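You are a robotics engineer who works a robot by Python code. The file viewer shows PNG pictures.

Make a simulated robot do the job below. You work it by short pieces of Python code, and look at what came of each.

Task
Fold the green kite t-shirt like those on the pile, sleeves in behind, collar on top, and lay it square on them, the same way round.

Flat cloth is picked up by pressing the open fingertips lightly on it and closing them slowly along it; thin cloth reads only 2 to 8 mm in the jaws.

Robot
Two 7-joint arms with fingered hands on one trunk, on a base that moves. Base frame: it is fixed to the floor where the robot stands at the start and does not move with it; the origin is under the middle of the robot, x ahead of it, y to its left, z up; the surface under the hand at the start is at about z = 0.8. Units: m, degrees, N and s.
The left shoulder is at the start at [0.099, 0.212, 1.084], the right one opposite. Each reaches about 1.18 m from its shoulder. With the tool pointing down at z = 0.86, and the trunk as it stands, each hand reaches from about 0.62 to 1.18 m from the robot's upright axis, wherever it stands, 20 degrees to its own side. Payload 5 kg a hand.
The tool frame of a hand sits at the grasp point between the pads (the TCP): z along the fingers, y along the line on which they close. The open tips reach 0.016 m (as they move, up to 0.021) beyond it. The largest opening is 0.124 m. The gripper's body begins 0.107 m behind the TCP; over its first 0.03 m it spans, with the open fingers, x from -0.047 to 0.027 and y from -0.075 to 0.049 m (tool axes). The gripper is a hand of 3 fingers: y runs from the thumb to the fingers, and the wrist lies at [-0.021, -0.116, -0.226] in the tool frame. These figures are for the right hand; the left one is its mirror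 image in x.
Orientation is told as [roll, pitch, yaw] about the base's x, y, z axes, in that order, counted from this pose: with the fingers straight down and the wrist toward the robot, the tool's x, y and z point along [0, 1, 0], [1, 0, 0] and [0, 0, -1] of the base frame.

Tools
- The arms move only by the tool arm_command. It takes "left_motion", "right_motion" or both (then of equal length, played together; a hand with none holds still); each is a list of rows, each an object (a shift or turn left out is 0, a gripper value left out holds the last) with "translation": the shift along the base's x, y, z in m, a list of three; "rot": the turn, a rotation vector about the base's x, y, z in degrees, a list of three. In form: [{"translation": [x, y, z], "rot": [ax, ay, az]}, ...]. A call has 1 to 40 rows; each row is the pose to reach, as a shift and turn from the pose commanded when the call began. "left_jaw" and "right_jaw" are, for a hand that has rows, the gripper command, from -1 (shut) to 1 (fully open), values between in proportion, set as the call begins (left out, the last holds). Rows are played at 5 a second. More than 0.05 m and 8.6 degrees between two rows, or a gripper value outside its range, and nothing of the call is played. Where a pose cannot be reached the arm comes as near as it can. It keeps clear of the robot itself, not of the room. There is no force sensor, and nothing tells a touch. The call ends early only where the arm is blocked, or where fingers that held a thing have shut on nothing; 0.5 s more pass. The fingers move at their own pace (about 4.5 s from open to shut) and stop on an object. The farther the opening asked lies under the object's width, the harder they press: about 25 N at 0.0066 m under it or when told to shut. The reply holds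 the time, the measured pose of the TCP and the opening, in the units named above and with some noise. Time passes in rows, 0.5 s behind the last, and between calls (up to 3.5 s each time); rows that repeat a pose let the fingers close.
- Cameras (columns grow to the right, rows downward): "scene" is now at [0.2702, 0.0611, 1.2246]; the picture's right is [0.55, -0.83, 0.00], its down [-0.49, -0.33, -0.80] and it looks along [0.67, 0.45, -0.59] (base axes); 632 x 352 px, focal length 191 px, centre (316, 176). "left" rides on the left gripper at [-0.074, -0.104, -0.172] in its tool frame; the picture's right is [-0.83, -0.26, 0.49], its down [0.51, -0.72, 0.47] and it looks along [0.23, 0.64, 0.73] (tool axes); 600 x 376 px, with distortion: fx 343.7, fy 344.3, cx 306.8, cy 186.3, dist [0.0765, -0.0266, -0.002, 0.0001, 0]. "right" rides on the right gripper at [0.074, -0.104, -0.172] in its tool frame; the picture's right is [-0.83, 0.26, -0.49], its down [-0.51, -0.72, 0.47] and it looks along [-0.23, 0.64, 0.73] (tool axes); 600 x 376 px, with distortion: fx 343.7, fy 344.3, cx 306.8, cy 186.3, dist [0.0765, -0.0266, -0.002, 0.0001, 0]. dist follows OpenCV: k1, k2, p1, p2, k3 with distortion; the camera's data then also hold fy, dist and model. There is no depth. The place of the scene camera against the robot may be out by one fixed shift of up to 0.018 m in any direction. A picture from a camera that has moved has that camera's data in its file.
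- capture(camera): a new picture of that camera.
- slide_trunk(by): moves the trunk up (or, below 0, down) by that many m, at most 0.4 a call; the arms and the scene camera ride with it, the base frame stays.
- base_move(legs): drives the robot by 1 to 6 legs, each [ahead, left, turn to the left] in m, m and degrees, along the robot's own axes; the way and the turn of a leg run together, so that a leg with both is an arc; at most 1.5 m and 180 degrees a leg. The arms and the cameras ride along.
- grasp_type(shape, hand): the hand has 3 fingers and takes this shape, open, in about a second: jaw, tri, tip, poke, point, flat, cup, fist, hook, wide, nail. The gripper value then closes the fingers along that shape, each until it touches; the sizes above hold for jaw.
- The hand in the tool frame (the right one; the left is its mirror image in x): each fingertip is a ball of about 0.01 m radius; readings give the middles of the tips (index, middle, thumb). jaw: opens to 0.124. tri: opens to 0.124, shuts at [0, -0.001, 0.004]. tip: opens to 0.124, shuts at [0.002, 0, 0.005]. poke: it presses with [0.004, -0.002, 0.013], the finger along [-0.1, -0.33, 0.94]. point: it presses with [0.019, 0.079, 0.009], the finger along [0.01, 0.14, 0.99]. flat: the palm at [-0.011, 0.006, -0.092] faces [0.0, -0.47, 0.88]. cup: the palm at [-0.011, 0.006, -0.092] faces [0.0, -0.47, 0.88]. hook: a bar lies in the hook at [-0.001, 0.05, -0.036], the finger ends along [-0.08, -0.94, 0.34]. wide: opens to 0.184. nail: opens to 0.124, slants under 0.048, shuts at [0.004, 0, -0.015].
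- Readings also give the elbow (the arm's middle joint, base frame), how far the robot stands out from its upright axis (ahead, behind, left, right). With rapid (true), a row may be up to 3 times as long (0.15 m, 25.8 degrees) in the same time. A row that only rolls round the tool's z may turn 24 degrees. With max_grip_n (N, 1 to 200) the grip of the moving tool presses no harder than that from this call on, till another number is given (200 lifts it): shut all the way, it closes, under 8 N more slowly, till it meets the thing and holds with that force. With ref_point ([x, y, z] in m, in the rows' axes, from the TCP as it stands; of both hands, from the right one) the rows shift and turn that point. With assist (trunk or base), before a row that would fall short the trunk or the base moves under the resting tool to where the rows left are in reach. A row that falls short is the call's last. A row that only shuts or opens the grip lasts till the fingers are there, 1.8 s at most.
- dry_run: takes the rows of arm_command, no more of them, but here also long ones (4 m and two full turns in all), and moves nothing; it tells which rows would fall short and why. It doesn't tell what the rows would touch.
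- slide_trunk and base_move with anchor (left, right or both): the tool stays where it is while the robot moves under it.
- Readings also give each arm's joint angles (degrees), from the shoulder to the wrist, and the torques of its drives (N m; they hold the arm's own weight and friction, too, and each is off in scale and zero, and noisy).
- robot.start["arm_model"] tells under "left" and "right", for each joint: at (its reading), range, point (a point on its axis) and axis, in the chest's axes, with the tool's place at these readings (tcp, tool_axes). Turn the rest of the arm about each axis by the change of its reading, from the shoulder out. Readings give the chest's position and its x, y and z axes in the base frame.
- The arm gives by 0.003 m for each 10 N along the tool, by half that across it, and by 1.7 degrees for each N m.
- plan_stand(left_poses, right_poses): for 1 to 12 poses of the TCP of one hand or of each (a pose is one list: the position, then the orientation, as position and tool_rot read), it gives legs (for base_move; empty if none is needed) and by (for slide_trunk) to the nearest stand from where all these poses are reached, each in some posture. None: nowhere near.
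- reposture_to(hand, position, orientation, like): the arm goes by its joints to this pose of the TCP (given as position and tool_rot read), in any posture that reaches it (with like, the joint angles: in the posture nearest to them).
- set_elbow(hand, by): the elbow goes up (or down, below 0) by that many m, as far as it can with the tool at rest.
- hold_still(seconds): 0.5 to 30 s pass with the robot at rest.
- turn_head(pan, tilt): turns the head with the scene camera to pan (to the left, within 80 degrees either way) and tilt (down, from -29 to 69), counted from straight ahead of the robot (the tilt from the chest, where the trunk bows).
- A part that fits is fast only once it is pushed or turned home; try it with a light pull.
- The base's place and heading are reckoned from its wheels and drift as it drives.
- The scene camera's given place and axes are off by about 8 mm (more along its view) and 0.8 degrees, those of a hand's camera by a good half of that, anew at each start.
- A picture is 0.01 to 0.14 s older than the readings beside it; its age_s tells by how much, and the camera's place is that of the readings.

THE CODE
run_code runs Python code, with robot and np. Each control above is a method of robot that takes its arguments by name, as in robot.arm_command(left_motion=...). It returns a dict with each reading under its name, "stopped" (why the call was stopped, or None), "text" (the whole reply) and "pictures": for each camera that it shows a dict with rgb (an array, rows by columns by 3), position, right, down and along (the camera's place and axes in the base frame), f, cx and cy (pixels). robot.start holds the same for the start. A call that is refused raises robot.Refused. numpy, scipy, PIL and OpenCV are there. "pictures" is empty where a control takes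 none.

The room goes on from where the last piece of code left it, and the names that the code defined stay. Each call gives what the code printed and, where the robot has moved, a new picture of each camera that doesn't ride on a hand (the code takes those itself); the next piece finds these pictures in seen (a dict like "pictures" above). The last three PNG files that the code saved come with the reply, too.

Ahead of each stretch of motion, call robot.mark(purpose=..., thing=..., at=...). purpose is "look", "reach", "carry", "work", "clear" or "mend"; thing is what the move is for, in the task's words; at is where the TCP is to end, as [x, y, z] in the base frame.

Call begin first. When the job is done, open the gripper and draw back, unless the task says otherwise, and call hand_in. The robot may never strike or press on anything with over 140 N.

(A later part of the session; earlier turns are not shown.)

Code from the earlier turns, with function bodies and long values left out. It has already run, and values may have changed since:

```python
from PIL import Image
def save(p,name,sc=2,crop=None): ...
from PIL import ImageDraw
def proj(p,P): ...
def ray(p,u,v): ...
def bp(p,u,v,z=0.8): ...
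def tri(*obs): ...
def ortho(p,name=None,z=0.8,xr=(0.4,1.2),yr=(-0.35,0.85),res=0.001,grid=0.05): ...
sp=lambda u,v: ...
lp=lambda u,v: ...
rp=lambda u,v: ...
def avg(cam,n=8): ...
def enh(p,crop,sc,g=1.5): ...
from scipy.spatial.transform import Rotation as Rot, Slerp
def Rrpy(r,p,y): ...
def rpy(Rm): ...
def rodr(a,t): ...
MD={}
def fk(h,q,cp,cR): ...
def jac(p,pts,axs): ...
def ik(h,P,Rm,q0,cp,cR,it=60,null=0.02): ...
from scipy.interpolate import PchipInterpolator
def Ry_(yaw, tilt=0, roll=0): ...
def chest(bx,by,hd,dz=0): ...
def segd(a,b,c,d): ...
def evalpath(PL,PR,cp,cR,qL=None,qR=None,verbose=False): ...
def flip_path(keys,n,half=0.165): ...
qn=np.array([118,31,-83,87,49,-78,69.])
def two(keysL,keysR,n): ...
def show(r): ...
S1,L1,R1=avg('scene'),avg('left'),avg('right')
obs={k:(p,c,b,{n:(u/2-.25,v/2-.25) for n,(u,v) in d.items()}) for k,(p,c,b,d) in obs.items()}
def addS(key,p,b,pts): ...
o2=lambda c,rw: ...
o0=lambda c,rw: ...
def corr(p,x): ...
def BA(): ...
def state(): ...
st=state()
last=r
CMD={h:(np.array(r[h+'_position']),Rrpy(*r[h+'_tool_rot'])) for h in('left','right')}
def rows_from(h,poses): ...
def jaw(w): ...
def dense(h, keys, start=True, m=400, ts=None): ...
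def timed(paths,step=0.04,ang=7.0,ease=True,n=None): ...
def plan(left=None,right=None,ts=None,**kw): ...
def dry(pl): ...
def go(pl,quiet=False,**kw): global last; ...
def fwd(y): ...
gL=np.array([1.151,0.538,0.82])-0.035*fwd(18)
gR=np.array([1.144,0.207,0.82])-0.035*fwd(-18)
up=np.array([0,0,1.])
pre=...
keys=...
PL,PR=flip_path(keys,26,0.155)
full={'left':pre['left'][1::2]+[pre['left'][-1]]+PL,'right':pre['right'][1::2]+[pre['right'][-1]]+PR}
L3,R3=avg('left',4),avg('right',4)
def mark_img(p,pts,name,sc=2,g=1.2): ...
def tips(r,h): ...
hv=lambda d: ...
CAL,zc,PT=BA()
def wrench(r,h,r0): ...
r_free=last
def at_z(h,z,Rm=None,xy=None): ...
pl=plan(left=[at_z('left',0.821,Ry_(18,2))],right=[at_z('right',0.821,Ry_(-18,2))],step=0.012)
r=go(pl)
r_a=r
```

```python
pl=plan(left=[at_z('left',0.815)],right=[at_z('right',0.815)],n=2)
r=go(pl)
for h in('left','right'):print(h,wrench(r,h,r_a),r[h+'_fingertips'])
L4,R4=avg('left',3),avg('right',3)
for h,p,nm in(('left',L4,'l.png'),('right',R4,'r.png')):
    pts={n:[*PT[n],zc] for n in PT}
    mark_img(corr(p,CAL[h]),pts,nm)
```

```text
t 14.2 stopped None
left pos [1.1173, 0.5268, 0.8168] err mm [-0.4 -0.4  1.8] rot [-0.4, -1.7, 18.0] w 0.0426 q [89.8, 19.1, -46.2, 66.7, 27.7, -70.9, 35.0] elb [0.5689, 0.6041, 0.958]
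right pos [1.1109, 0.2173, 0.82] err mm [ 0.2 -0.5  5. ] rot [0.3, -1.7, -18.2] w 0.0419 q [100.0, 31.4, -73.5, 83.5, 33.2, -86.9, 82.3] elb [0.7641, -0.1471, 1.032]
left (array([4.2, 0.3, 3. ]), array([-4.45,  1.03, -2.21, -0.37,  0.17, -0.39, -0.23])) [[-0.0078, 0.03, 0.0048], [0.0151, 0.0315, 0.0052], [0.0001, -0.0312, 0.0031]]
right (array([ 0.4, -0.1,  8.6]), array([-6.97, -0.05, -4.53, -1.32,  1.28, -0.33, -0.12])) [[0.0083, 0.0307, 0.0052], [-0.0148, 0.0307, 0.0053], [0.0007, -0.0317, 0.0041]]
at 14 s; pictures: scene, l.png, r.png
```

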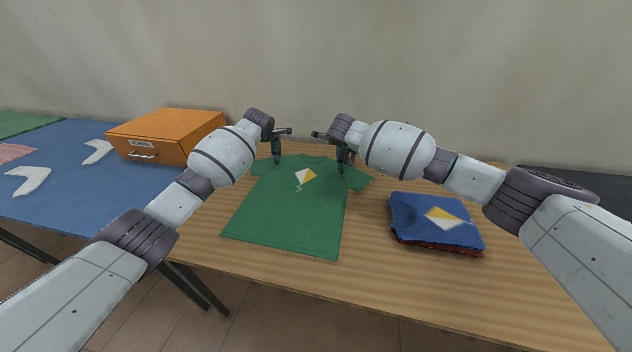

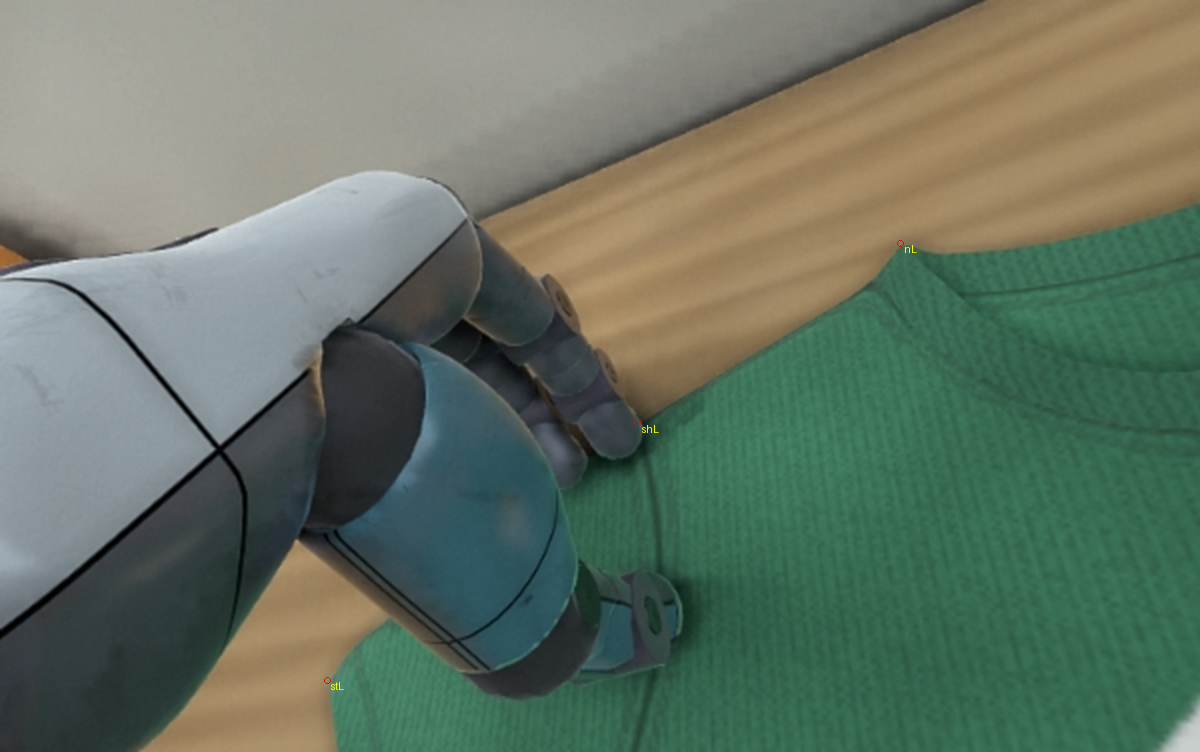

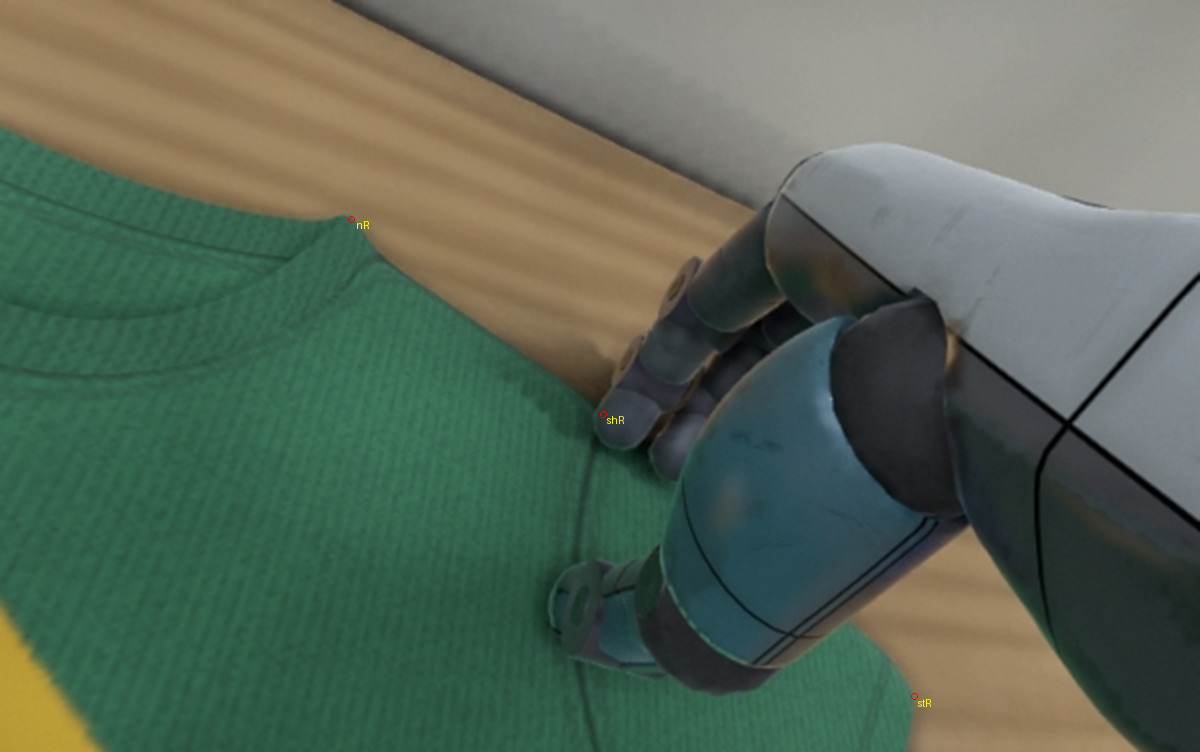

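```python
robot.mark(purpose='reach',thing='shoulders of the green kite t-shirt',at=[float(v) for v in CMD['right'][0]])
pl={'left':[at_z('left',0.815)]*9,'right':[at_z('right',0.8178)]*9}
r=go(pl,left_jaw=-1,right_jaw=-1)
for h in('left','right'):print(h,wrench(r,h,r_a),r[h+'_fingertips'])
def hands(g=1.3,n=2):
    global Lc,Rc_
    Lc,Rc_=avg('left',n),avg('right',n);mark_img(Lc,{},'l.png',g=g);mark_img(Rc_,{},'r.png',g=g)
hands()
```

```text
t 16.5 stopped None
left pos [1.1178, 0.5263, 0.8176] err mm [ 0.1 -0.9  2.6] rot [-0.5, -1.8, 18.0] w 0.0 q [89.8, 19.1, -46.1, 66.8, 27.7, -70.9, 35.1] elb [0.5689, 0.6041, 0.958]
right pos [1.1107, 0.2177, 0.8208] err mm [-0.  -0.1  3. ] rot [0.3, -2.0, -18.2] w 0.0 q [100.0, 31.4, -73.6, 83.7, 32.9, -87.0, 82.4] elb [0.7641, -0.1471, 1.032]
left (array([ 5.9, -1.4,  3. ]), array([-4.59,  3.26, -2.95, -0.94, -0.15, -0.67, -0.18])) [[-0.0085, 0.0021, 0.0048], [0.0156, 0.0017, 0.0033], [-0.0002, -0.0089, 0.0038]]
right (array([1.1, 0.8, 4.7]), array([-4.22,  0.63, -2.72, -0.52,  0.71, -0.12, -0.06])) [[0.0084, 0.005, 0.005], [-0.0147, 0.003, 0.0049], [0.0001, -0.0104, 0.0044]]
at 17 s; pictures: scene, l.png, r.png
```

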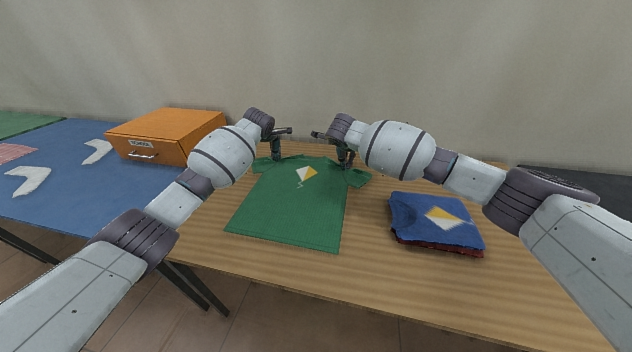

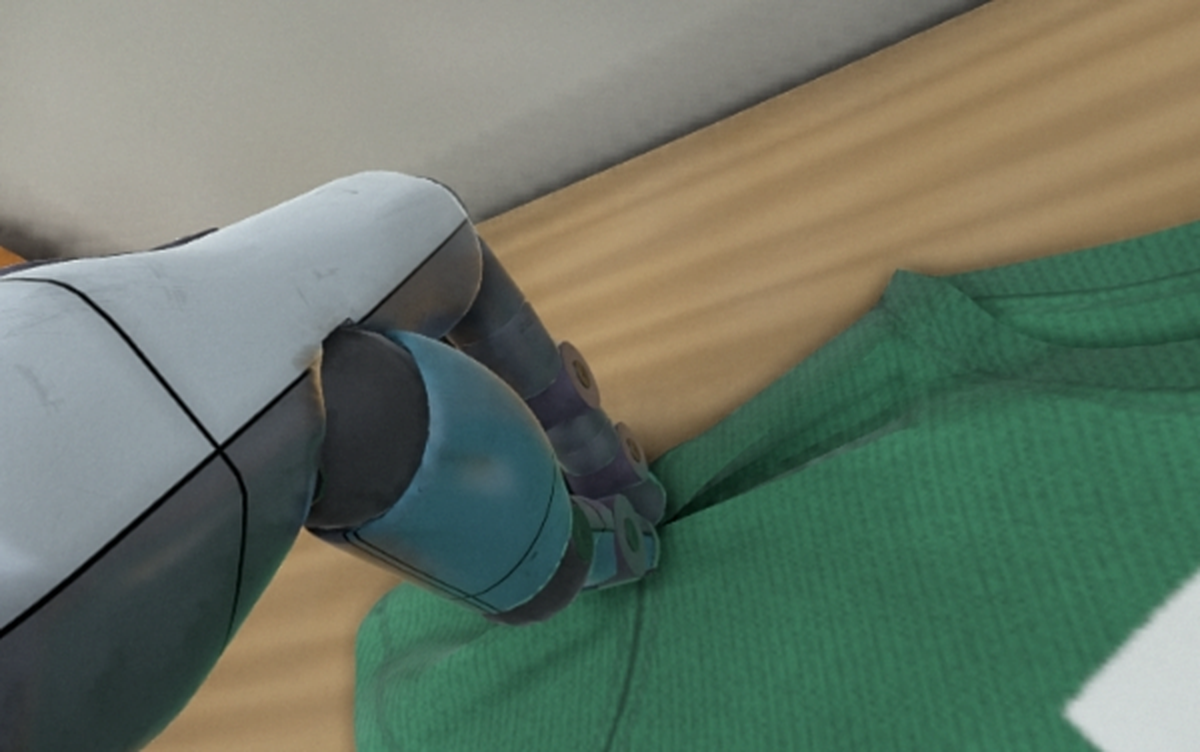

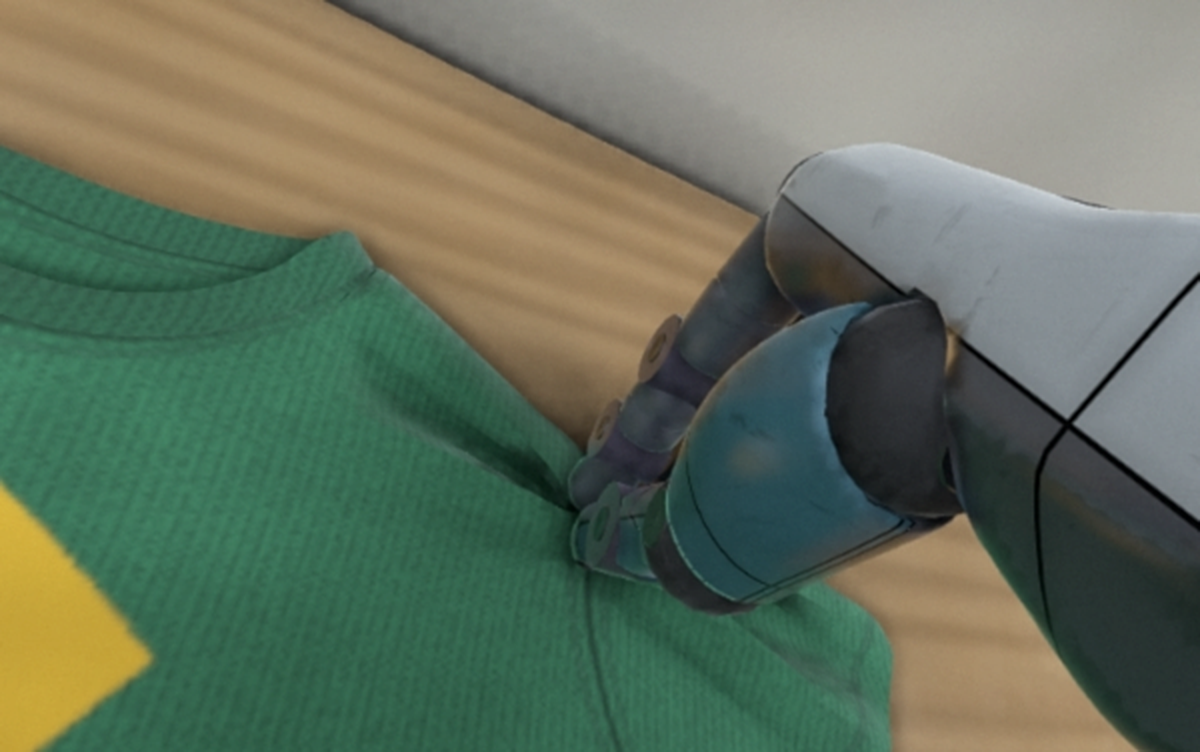

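```python
robot.mark(purpose='work',thing='green kite t-shirt (turn it face down)',at=[1.10,0.22,0.92])
pl=plan(left=[(CMD['left'][0]+[-0.005,-0.002,0.10],Ry_(18,8))],right=[(CMD['right'][0]+[-0.005,0.002,0.10],Ry_(-15,8))],step=0.022)
r=go(pl)
for h in('left','right'):print(h,r[h+'_fingertips'])
hands()
```

```text
t 18.5 stopped None
left pos [1.1131, 0.525, 0.9151] err mm [ 0.4 -0.2  0.1] rot [-0.4, -7.7, 18.1] w 0.0 q [92.0, 21.5, -44.3, 76.0, 25.7, -75.8, 37.1] elb [0.567, 0.6239, 0.9779]
right pos [1.1069, 0.2191, 0.9174] err mm [ 1.2 -0.7 -0.4] rot [0.0, -8.1, -14.9] w 0.0 q [105.0, 33.5, -72.7, 90.7, 31.6, -91.4, 80.1] elb [0.771, -0.161, 1.0711]
left [[-0.0089, 0.0067, 0.0048], [0.0149, 0.0031, 0.0033], [0.0015, -0.0072, 0.0026]]
right [[0.0098, 0.0067, 0.0055], [-0.0158, 0.0051, 0.0039], [-0.0002, -0.0068, 0.0026]]
at 18 s; pictures: scene, l.png, r.png
```

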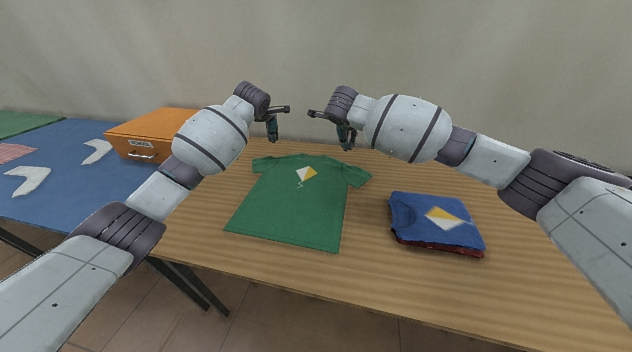

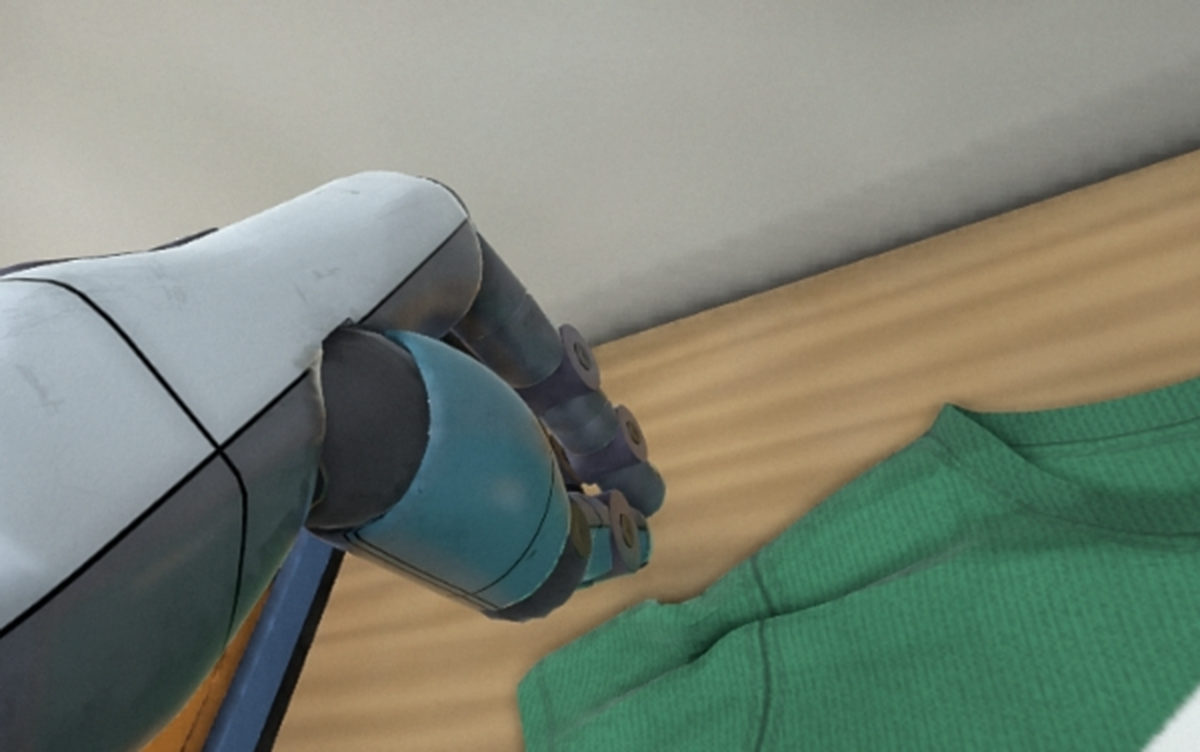

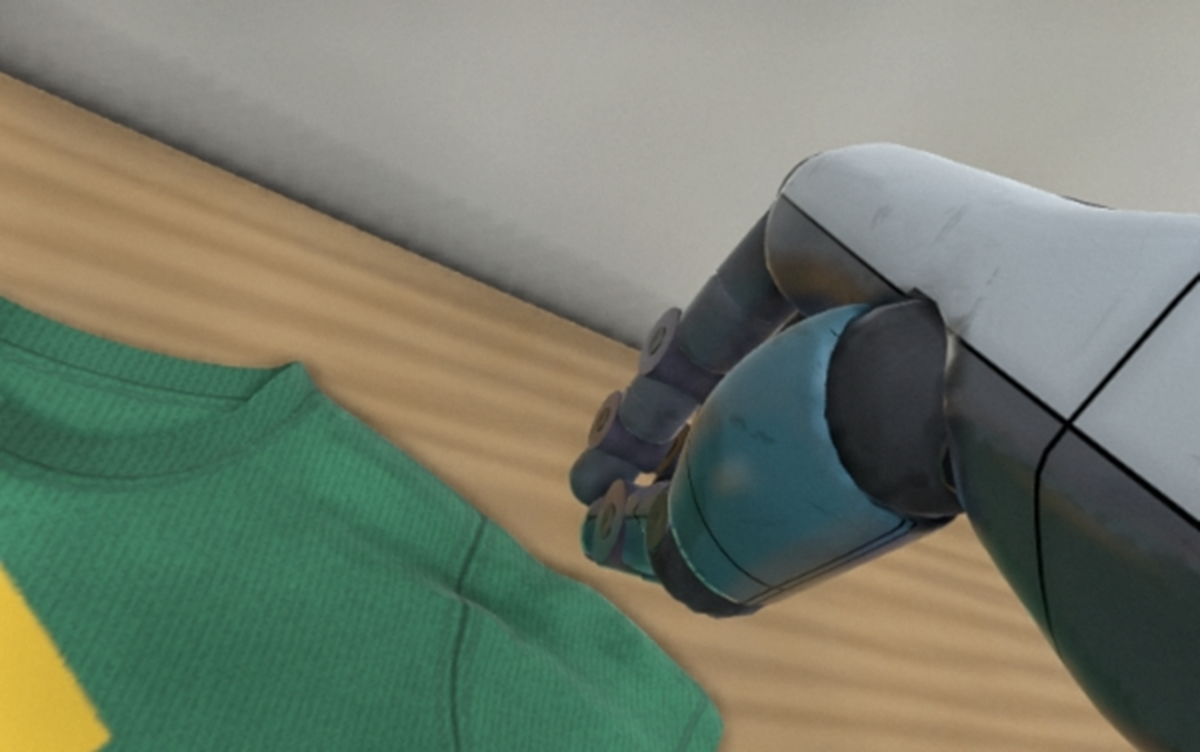

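```python
S5,L5,R5=avg('scene'),avg('left',4),avg('right',4)
def br(p,g=1.4):
    q=dict(p);q['rgb']=np.clip(p['rgb']*float(g),0,255).astype(np.uint8);return q
ZC=0.805
ortho(br(corr(S5,CAL['scene']),1.2),'s.png',z=ZC,xr=(0.55,1.35))
a=ortho(br(corr(L5,CAL['left'])),None,z=ZC,xr=(1.0,1.3),yr=(0.3,0.7),res=0.0004,grid=0.025);a.save('l.png')
b=ortho(br(corr(R5,CAL['right'])),None,z=ZC,xr=(1.0,1.3),yr=(0.05,0.45),res=0.0004,grid=0.025);b.save('r.png')
import importlib
print([m for m in('numba','torch','jax','mujoco','matplotlib','cffi') if importlib.util.find_spec(m)])
```

```text
['mujoco']
at 18 s; pictures: s.png, l.png, r.png
```

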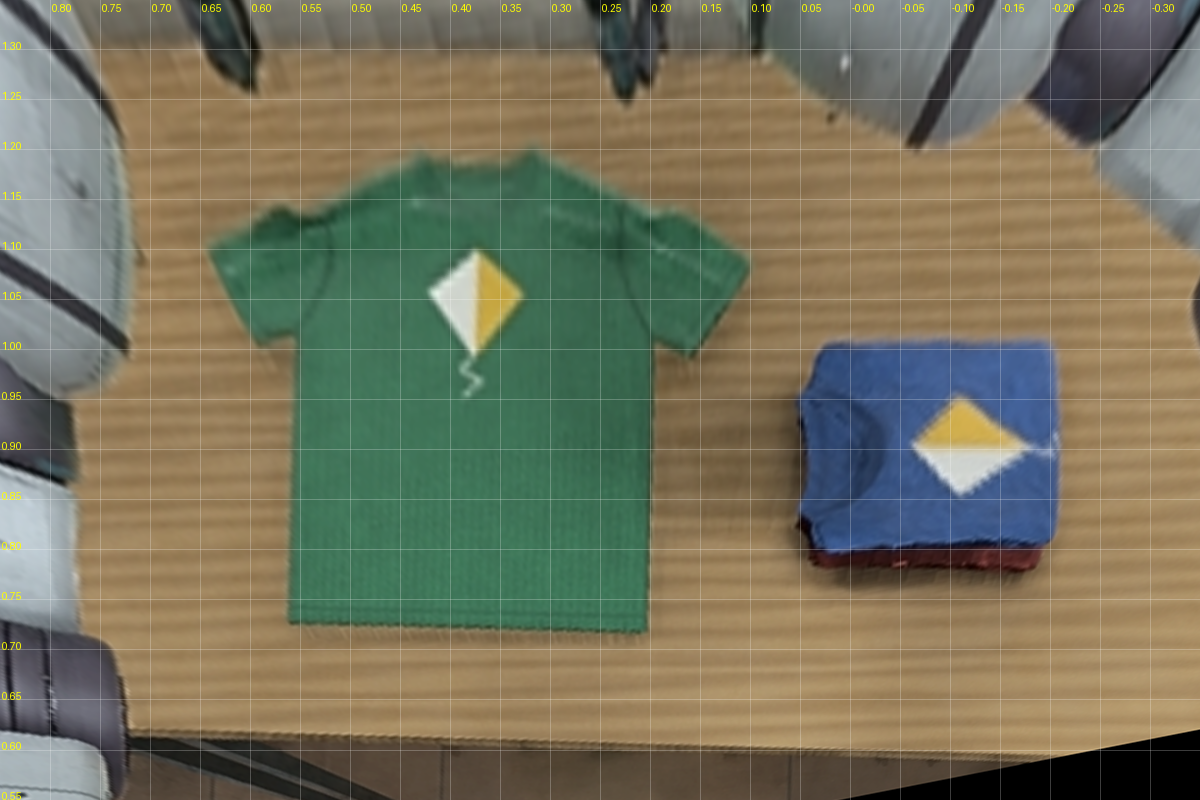

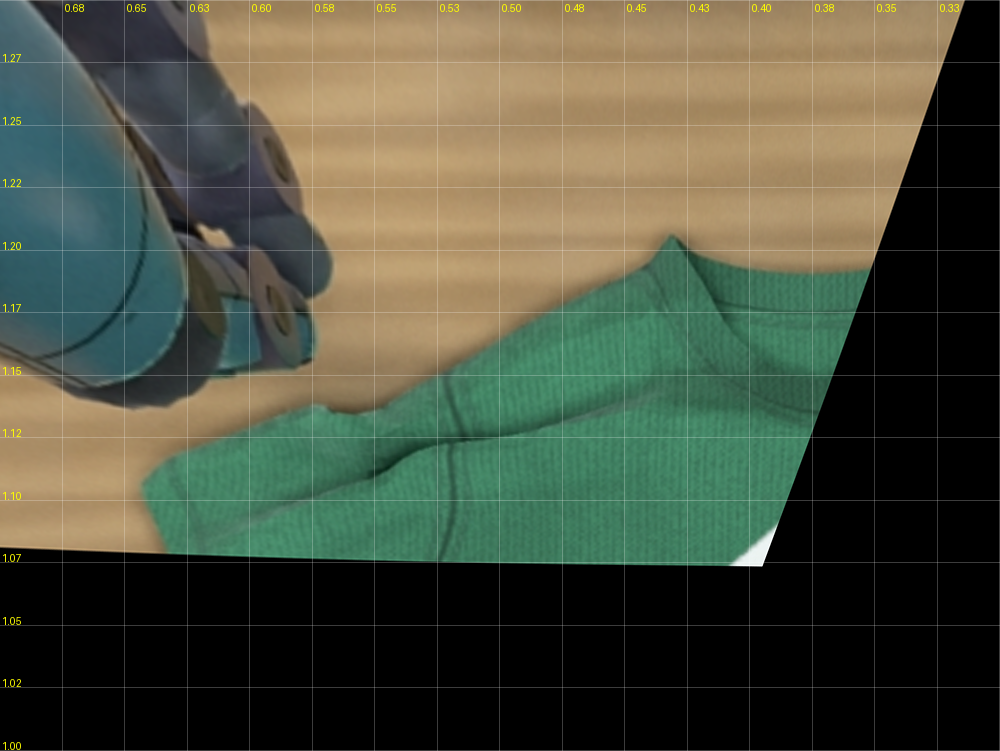

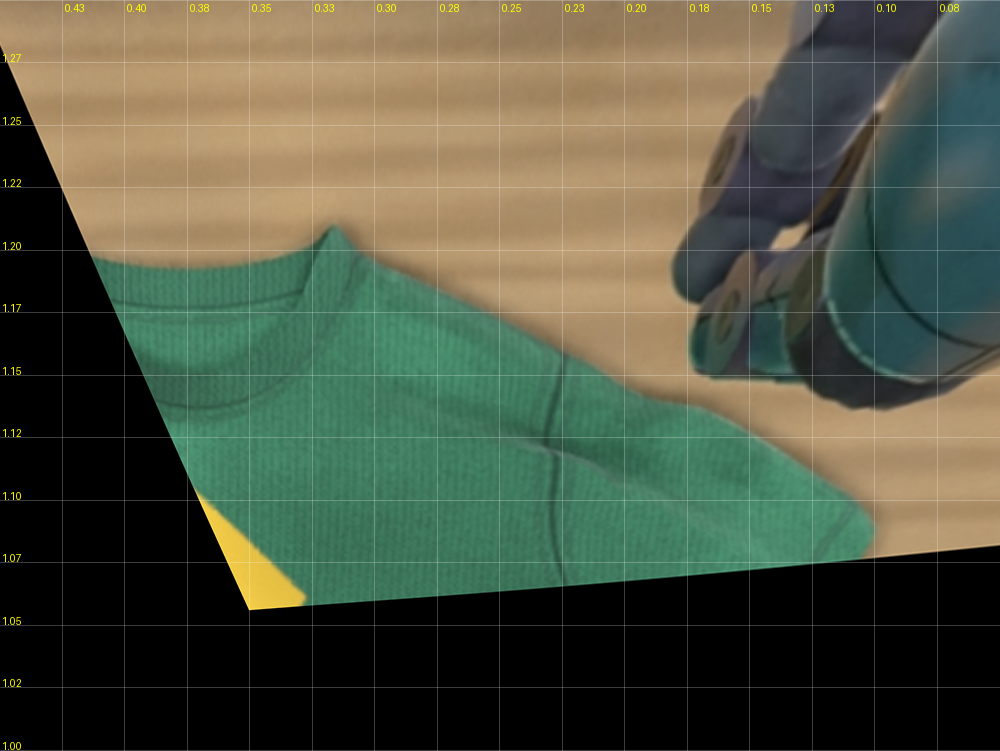

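```python
cp0=np.array([0.0664,0.0003,1.1887]);cR0=Rot.from_euler('y',31.37,degrees=True).as_matrix()
def pair_path(keys,n,half):
    # x,y,z,beta (direction from right hand to left hand),yawL,tiltL,yawR,tiltR
    K=np.array(keys,float);f=PchipInterpolator(np.arange(len(K)),K);PL=[];PR=[]
    for t in np.linspace(0,len(K)-1,n):
        x,y,z,b,yl,tl,yr,tr=f(t);d=fwd(b)*half
        PL.append((np.array([x,y,z])+d,Ry_(yl,tl)));PR.append((np.array([x,y,z])-d,Ry_(yr,tr)))
    return PL,PR
ph={}
ph['pick']=pair_path([[.95,.475,.82,0,-83,0,-85,0],[.95,.43,1.0,5,-78,5,-78,5],[.93,.40,1.18,25,-60,20,-60,20]],5,0.21)
ph['turn']=pair_path([[.93,.40,1.18,25,-60,20,-60,20],[.9,.40,1.2,60,-30,20,-30,20],[.9,.40,1.18,90,0,15,0,15]],4,0.215)
ph['lay']=pair_path([[.9,.40,1.18,90,0,15,0,15],[1.09,.40,.97,90,0,0,0,0],[.92,.40,.83,90,0,38,0,38]],5,0.215)
ph['mid']=two([[.93,.39,.82,-90,0],[.88,.1,1.12,-90,0],[.81,-.16,.87,-90,-35]],[[1.06,.39,.82,90,0],[1.01,.1,1.12,90,0],[.94,-.16,.87,90,35]],4)
def margin(h,q):
    rg=MD[h]['rg'];return np.minimum(q-rg[:,0],rg[:,1]-q).min()
for st in [(0.15,0.5,-20),(0.15,0.6,-20),(0.15,0.7,-20),(0.2,0.6,-30),(0.15,0.6,-30),(0.2,0.7,-30),(0.2,0.8,-30),(0.22,0.7,-40),(0.22,0.8,-40),(0.15,0.6,-10),(0.15,0.7,-10)]:
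    print(st)
    for k in('pick','turn','lay'):
        PL,PR=ph[k];o,_,_=evalpath([PL[0]]*2+PL,[PR[0]]*2+PR,*chest(*st),qL=qn,qR=qn);o=o[2:];print('   ',k,o[:,:4].max(0).round(3),o[:,4:].min(0).round(2))
for st in [(0.15,0.2,0),(0.2,0.2,0),(0.15,0.3,-10),(0.15,0.1,0),(0.2,0.1,0)]:
    print(st)
    for k in('lay','mid'):
        PL,PR=ph[k];o,_,_=evalpath([PL[0]]*2+PL,[PR[0]]*2+PR,*chest(*st),qL=qn,qR=qn);o=o[2:];print('   ',k,o[:,:4].max(0).round(3),o[:,4:].min(0).round(2))
```

```text
(0.15, 0.5, -20)
    pick [0. 0. 0. 0.] [0.18 1.06 1.23]
    turn [0. 0. 0. 0.] [0.42 1.17 1.26]
    lay [0. 0. 0. 0.] [0.43 1.07 0.94]
(0.15, 0.6, -20)
    pick [0. 0. 0. 0.] [0.2  1.07 1.22]
    turn [0. 0. 0. 0.] [0.43 1.17 1.24]
    lay [0. 0. 0. 0.] [0.43 1.03 0.94]
(0.15, 0.7, -20)
    pick [0. 0. 0. 0.] [0.18 1.09 1.2 ]
    turn [0. 0. 0. 0.] [0.43 1.18 1.22]
    lay [0. 0. 0. 0.] [0.43 1.02 0.95]
(0.2, 0.6, -30)
    pick [0. 0. 0. 0.] [0.29 1.06 1.22]
    turn [0. 0. 0. 0.] [0.43 1.17 1.24]
    lay [0. 0. 0. 0.] [0.43 1.07 0.92]
(0.15, 0.6, -30)
    pick [0. 0. 0. 0.] [0.24 1.06 1.21]
    turn [0. 0. 0. 0.] [0.43 1.17 1.25]
    lay [0. 0. 0. 0.] [0.43 1.07 0.92]
(0.2, 0.7, -30)
    pick [0. 0. 0. 0.] [0.31 1.06 1.21]
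    turn [0. 0. 0. 0.] [0.43 1.18 1.23]
    lay [0. 0. 0. 0.] [0.43 1.03 0.93]
(0.2, 0.8, -30)
    pick [0. 0. 0. 0.] [0.31 1.06 1.18]
    turn [0. 0. 0. 0.] [0.43 1.18 1.21]
    lay [0. 0. 0. 0.] [0.43 1.03 0.95]
(0.22, 0.7, -40)
    pick [0. 0. 0. 0.] [0.35 1.08 1.2 ]
    turn [0. 0. 0. 0.] [0.43 1.18 1.23]
    lay [0. 0. 0. 0.] [0.43 1.06 0.92]
(0.22, 0.8, -40)
    pick [0. 0. 0. 0.] [0.36 1.07 1.18]
    turn [0. 0. 0. 0.] [0.43 1.18 1.22]
    lay [0.    0.    0.003 0.407] [0.42 1.02 0.95]
(0.15, 0.6, -10)
    pick [0.007 0.355 0.    0.   ] [0.13 1.1  1.21]
    turn [0. 0. 0. 0.] [0.43 1.17 1.23]
    lay [0. 0. 0. 0.] [0.43 1.   0.98]
(0.15, 0.7, -10)
    pick [0.055 8.73  0.    0.   ] [0.15 1.12 1.19]
    turn [0. 0. 0. 0.] [0.43 1.19 1.21]
    lay [0. 0. 0. 0.] [0.43 1.01 0.99]
(0.15, 0.2, 0)
    lay [0. 0. 0. 0.] [0.43 1.06 0.99]
    mid [0. 0. 0. 0.] [0.13 1.05 0.99]
(0.2, 0.2, 0)
    lay [0. 0. 0. 0.] [0.43 1.1  0.99]
    mid [0. 0. 0. 0.] [0.13 1.06 0.99]
(0.15, 0.3, -10)
    lay [0. 0. 0. 0.] [0.43 1.11 0.97]
    mid [0.002 0.371 0.    0.   ] [0.13 1.06 1.04]
(0.15, 0.1, 0)
    lay [0. 0. 0. 0.] [0.43 1.08 1.  ]
    mid [ 0.     0.     0.085 12.221] [0.13 1.06 1.08]
(0.2, 0.1, 0)
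    lay [0. 0. 0. 0.] [0.43 1.11 1.  ]
    mid [0. 0. 0. 0.] [0.13 1.07 0.96]
at 18 s; pictures: none, as the robot has not moved
```

```python
robot.mark(purpose='look',thing='floor to the left, before driving',at=[float(v) for v in CMD['right'][0]])
r=robot.turn_head(pan=65,tilt=50);print(r['head pan, tilt'],r['stands out'])
Sx=avg('scene',2);save(Sx,'s.png',2)
ortho(br(Sx,1.3),'a.png',z=0.0,xr=(-0.7,0.9),yr=(0.0,2.0),res=0.002,grid=0.1)
```

```text
[65.0, 50.1] [1.05, 0.28, 0.46, 0.54]
at 20 s; pictures: scene, s.png, a.png
```

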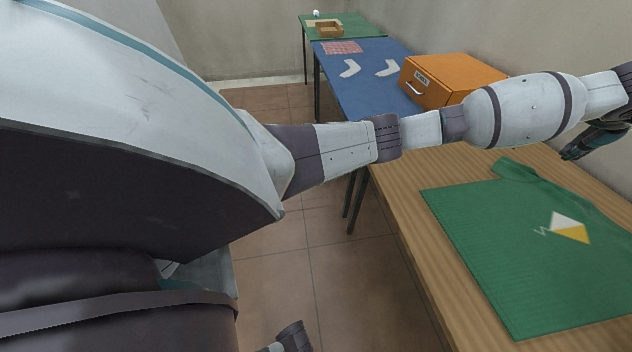

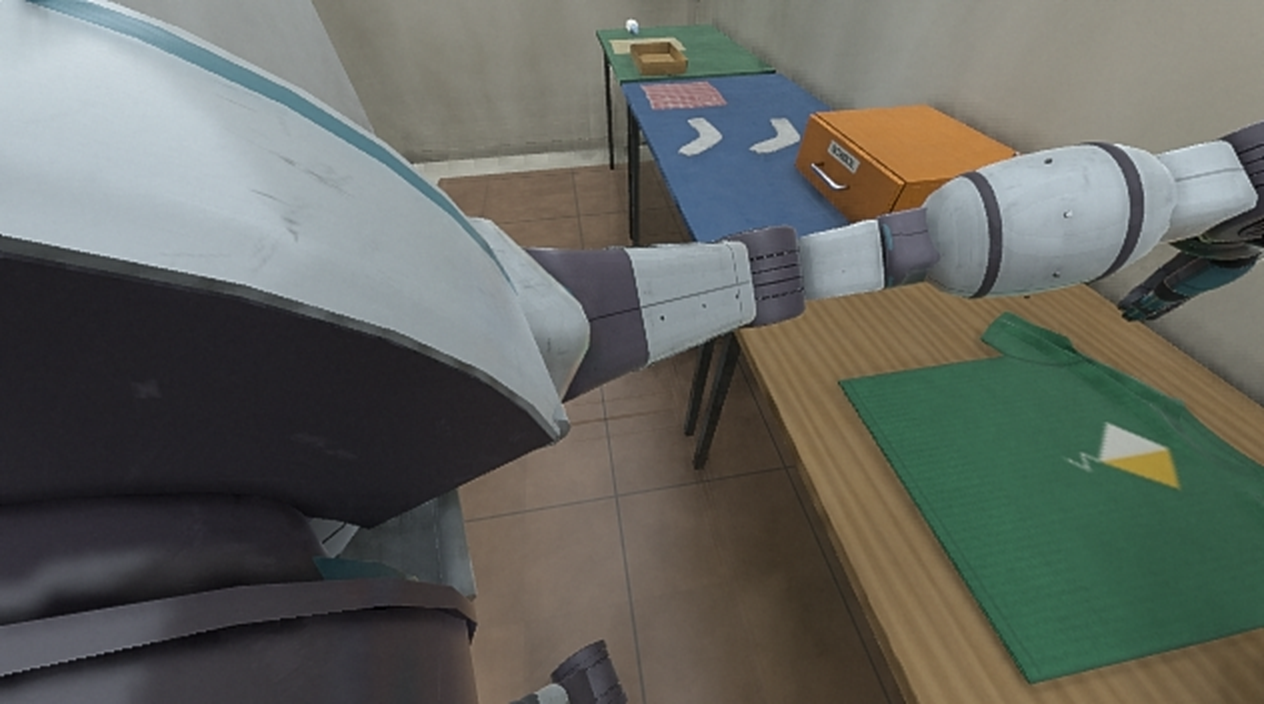

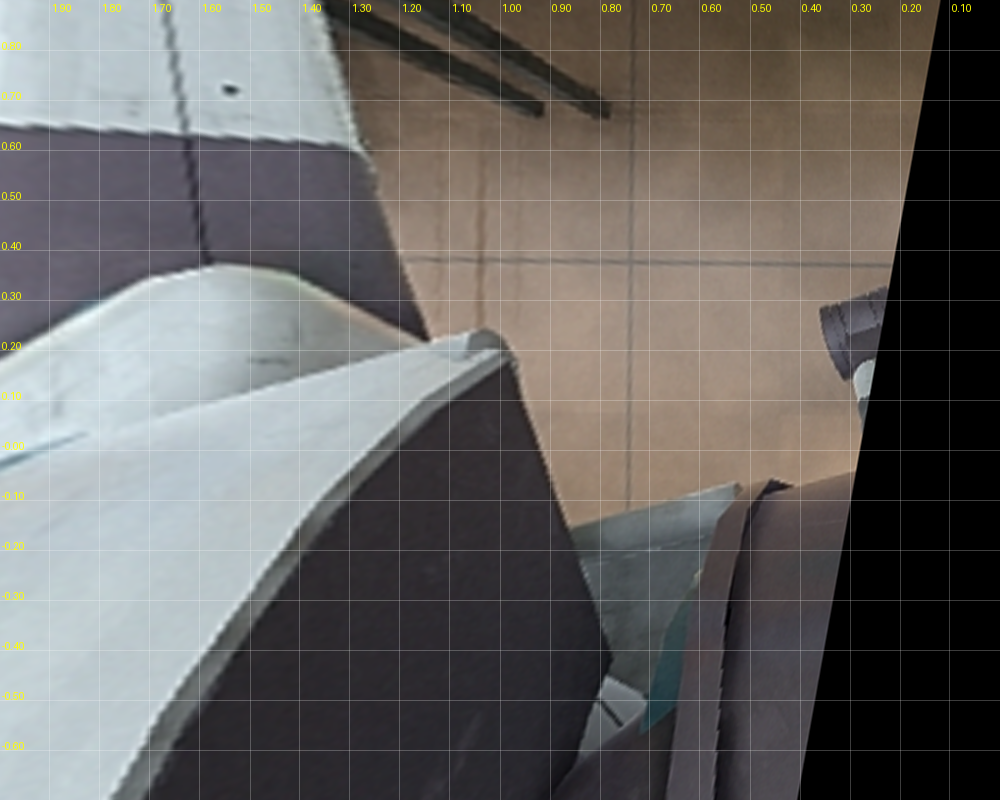

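```python
Sclose=Sx
def leg_to(r,x,y,hd):
    x0,y0,h0=r['robot x, y, heading'];t=hd-h0;a=np.radians(h0+t/2);d=np.array([x-x0,y-y0])
    k=1 if abs(t)<1e-3 else np.radians(t/2)/np.sin(np.radians(t/2))
    return [float(k*(d[0]*np.cos(a)+d[1]*np.sin(a))),float(k*(-d[0]*np.sin(a)+d[1]*np.cos(a))),float(t)]
robot.mark(purpose='reach',thing='fold line of the green kite t-shirt',at=[0.75,0.48,0.82])
r=robot.turn_head(pan=8,tilt=40)
lg=leg_to(r,0.17,0.6,-28);print(lg)
r=robot.base_move(legs=[lg]);show(r);last=r
```

```text
[-0.06833135975616698, 0.46054254940293965, -42.8]
stopped None; clock 26.4
left_position [1.1108, 0.257, 0.9146]; left_tool_rot [-0.2, -8.2, -24.0]; left_gripper_width 0.0; left_joint angles [91.9, 21.5, -44.4, 76.2, 25.3, -75.5, 37.3]; left_elbow [0.7709, 0.6961, 0.977]
right_position [0.9004, 0.0342, 0.9179]; right_tool_rot [0.0, -8.1, -57.0]; right_gripper_width 0.0; right_joint angles [105.0, 33.5, -72.7, 90.8, 31.6, -91.5, 80.1]; right_elbow [0.3971, -0.023, 1.0709]
robot x, y, heading [0.1681, 0.5986, -27.1]; chest position [0.2265, 0.5671, 1.1889]; chest axes [[0.7597, -0.3903, -0.5201], [0.457, 0.8895, 0.0], [0.4627, -0.2377, 0.8541]];
at 26 s; pictures: scene
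```

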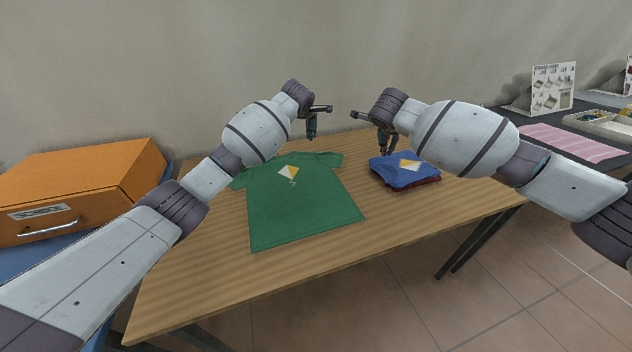

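```python
S6,L6,R6=avg('scene'),avg('left',4),avg('right',4)
ortho(br(corr(S6,CAL['scene']),1.2),'s.png',z=ZC,xr=(0.55,1.35))
ortho(br(corr(L6,CAL['left'])),'l.png',z=ZC,xr=(0.9,1.3),yr=(0.0,0.5),res=0.0005,grid=0.025)
a=ortho(br(corr(R1,CAL['right'])),None,z=0.847,xr=(0.72,1.04),yr=(-0.25,0.12),res=0.0005,grid=0.025)
b=ortho(br(corr(R6,CAL['right'])),None,z=0.847,xr=(0.72,1.04),yr=(-0.25,0.12),res=0.0005,grid=0.025)
I=Image.new('RGB',(a.width*2,a.height));I.paste(a,(0,0));I.paste(b,(a.width,0));I.save('r.png')
```

```text
at 26 s; pictures: s.png, l.png, r.png
```

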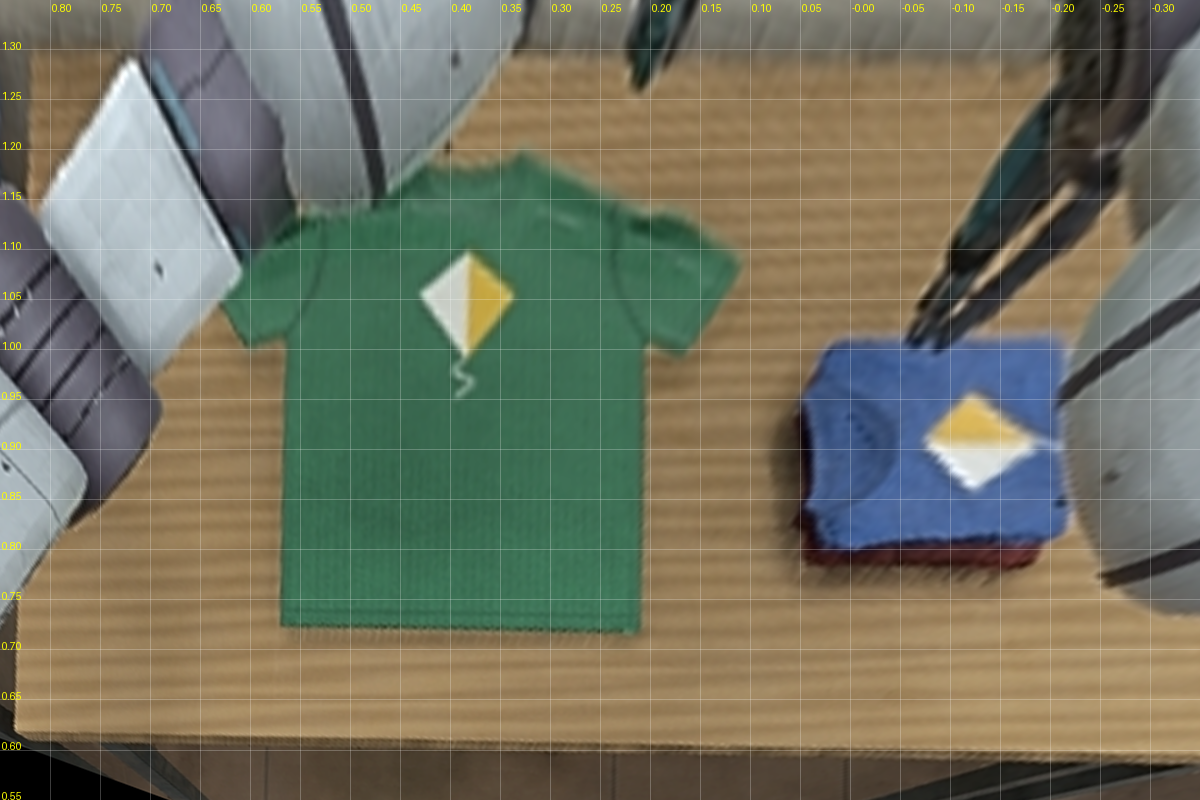

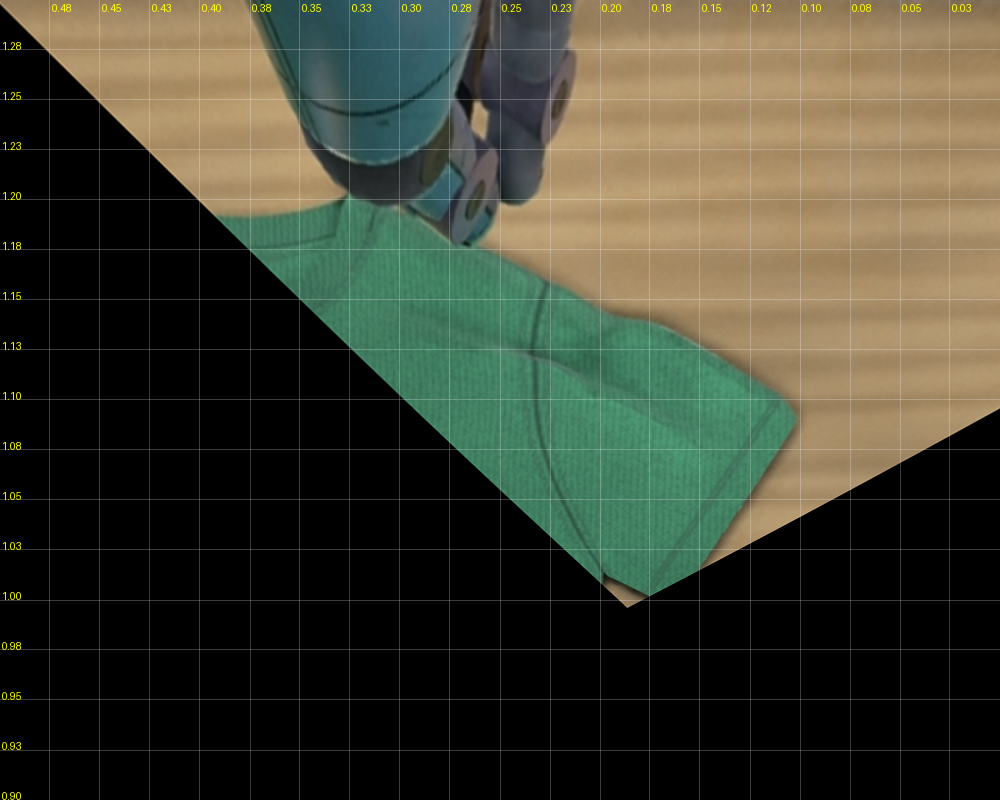

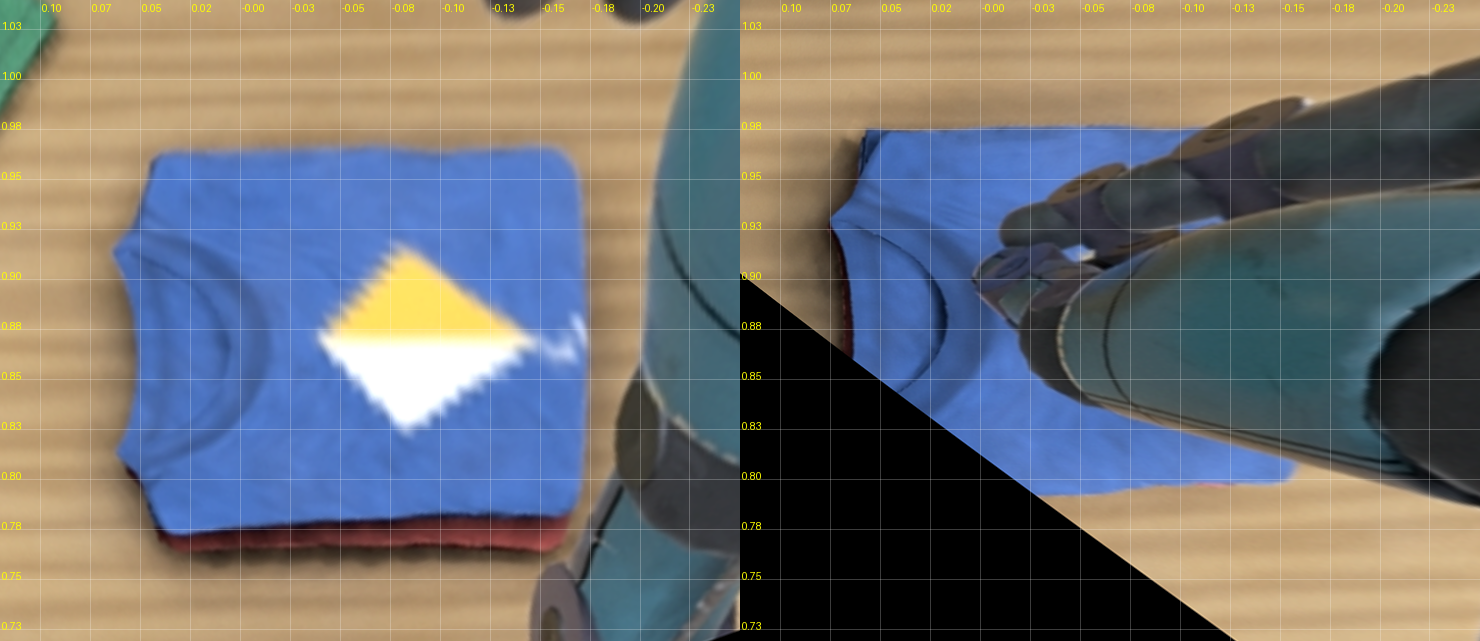

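```python
def sync(r=None):
    r=r or last
    for h in('left','right'):CMD[h]=(np.array(r[h+'_position']),Rrpy(*r[h+'_tool_rot']))
sync()
def predict(pl,r=None,every=3):
    r=r or last;cp=np.array(r['chest position']);cR=np.array(r['chest axes']).T
    n=len(list(pl.values())[0]);P={h:pl.get(h,[CMD[h]]*n) for h in('left','right')}
    idx=list(range(every-1,n-1,every))+[n-1]
    o=evalpath([P['left'][i] for i in idx],[P['right'][i] for i in idx],cp,cR,np.array(r['left_joint angles']),np.array(r['right_joint angles']),verbose=True)
gL=np.array([1.148,0.475,0.82]);gR=np.array([0.748,0.482,0.82])
pre=plan(left=[([1.14,0.42,0.92],Ry_(-65,4)),(gL+0.05*up,Ry_(-83,1))],right=[([0.79,0.33,0.94],Ry_(-75,4)),(gR+0.05*up,Ry_(-88,1))],ts=[0,1.3,2],step=0.045)
dry(pre);predict(pre)
PL,PR=pair_path([[.948,.478,.82,0,-83,0,-88,0],[.95,.43,1.0,8,-77,5,-80,5],[.93,.40,1.22,62,-28,15,-28,15]],16,0.205)
dry({'left':pre['left']+PL,'right':pre['right']+PR})
```

```text
13 rows: every row is in reach
left fingertips at the last pose, as now bent (base frame): [[1.14, 0.468, 0.865], [1.164, 0.473, 0.865], [1.149, 0.483, 0.867]]
right fingertips at the last pose, as now bent (base frame): [[0.758, 0.476, 0.865], [0.733, 0.477, 0.865], [0.748, 0.49, 0.867]]
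[1.12 0.31 0.92] [ 91.  28. -44.  78.  38. -71.  24.] 0.000 0 [0.78 0.75 0.99] | [0.87 0.12 0.93] [ 108.   31.  -77.   99.   36. -103.   93.] 0.000 0 [ 0.42 -0.02  1.09] d 0.30
[1.13 0.38 0.92] [ 92.  35. -42.  76.  58. -67.  -1.] 0.000 0 [0.78 0.81 1.  ] | [0.82 0.24 0.94] [ 124.   24.  -96.  107.   55. -108.  121.] 0.000 0 [0.47 0.02 1.19] d 0.33
[1.14 0.44 0.92] [ 93.  38. -42.  68.  75. -71. -27.] 0.000 0 [0.78 0.83 1.02] | [0.78 0.37 0.93] [ 135.   10. -107.  108.   76. -106.  146.] 0.000 0 [0.54 0.11 1.28] d 0.31
[1.15 0.47 0.88] [ 94.  38. -43.  61.  83. -75. -45.] 0.000 0 [0.78 0.83 1.02] | [0.75 0.47 0.88] [ 134.   -2. -110.  104.   86. -104.  163.] 0.000 0 [0.59 0.2  1.27] d 0.24
[1.15 0.48 0.87] [ 94.  38. -44.  60.  85. -75. -48.] 0.000 0 [0.78 0.83 1.02] | [0.75 0.48 0.87] [ 135.   -4. -112.  103.   89. -102.  165.] 0.000 0 [0.59 0.22 1.28] d 0.23
29 rows: every row is in reach
left fingertips at the last pose, as now bent (base frame): [[1.029, 0.57, 1.217], [1.038, 0.592, 1.216], [1.021, 0.586, 1.215]]
right fingertips at the last pose, as now bent (base frame): [[0.846, 0.224, 1.217], [0.832, 0.203, 1.216], [0.829, 0.222, 1.215]]
at 26 s; pictures: scene
```

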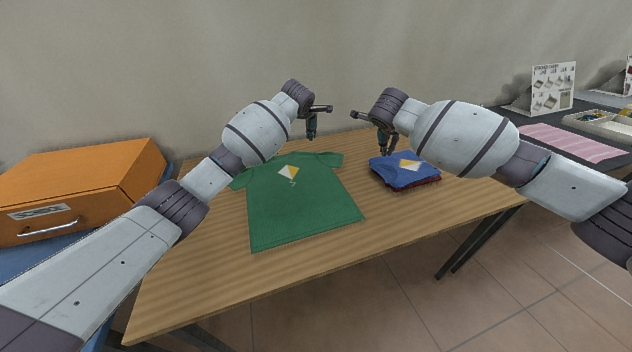

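```python
robot.mark(purpose='reach',thing='fold line of the green kite t-shirt',at=[float(v) for v in gR])
r=go(pre,left_jaw=jaw(0.076),right_jaw=jaw(0.076));r_free=r
print(r['left_fingertips'],r['right_fingertips'])
def hand_ortho(h,name,z=0.805,w=0.17,res=0.0004,r=None,g=1.4,c=None):
    r=r or last;p=corr(avg(h,3),CAL[h]);c=np.array(r[h+'_position']) if c is None else c
    xr=(round(c[0]-w,2),round(c[0]+w,2));yr=(round(c[1]-w*1.3,2),round(c[1]+w*1.3,2))
    I=ortho(br(p,g),None,z=z,xr=xr,yr=yr,res=res,grid=0.02);D=ImageDraw.Draw(I)
    for T in tips(r,h):
        u=(yr[1]-T[1])/res;v=(xr[1]-T[0])/res;D.ellipse([u-5,v-5,u+5,v+5],outline=(255,0,0),width=2)
    I.save(name);return p
L7=hand_ortho('left','l.png');R7=hand_ortho('right','r.png')
```

```text
t 30.2 stopped None
left pos [1.1488, 0.4757, 0.8697] err mm [ 0.8  0.7 -0.3] rot [0.0, -0.9, -82.8] w 0.0762 q [91.7, 36.1, -36.7, 59.6, 79.1, -78.5, -47.8] elb [0.7808, 0.818, 1.0059]
right pos [0.7488, 0.4835, 0.8697] err mm [ 0.8  1.5 -0.3] rot [-0.1, -0.9, -87.9] w 0.0762 q [125.5, -1.4, -104.0, 103.2, 80.9, -111.9, 163.9] elb [0.591, 0.1941, 1.205]
[[-0.0096, 0.0474, 0.0051], [0.015, 0.0478, 0.0048], [0.0007, -0.0495, 0.0044]] [[0.009, 0.0481, 0.0047], [-0.0161, 0.0481, 0.0056], [-0.0008, -0.0489, 0.0037]]
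at 30 s; pictures: scene, l.png, r.png
```

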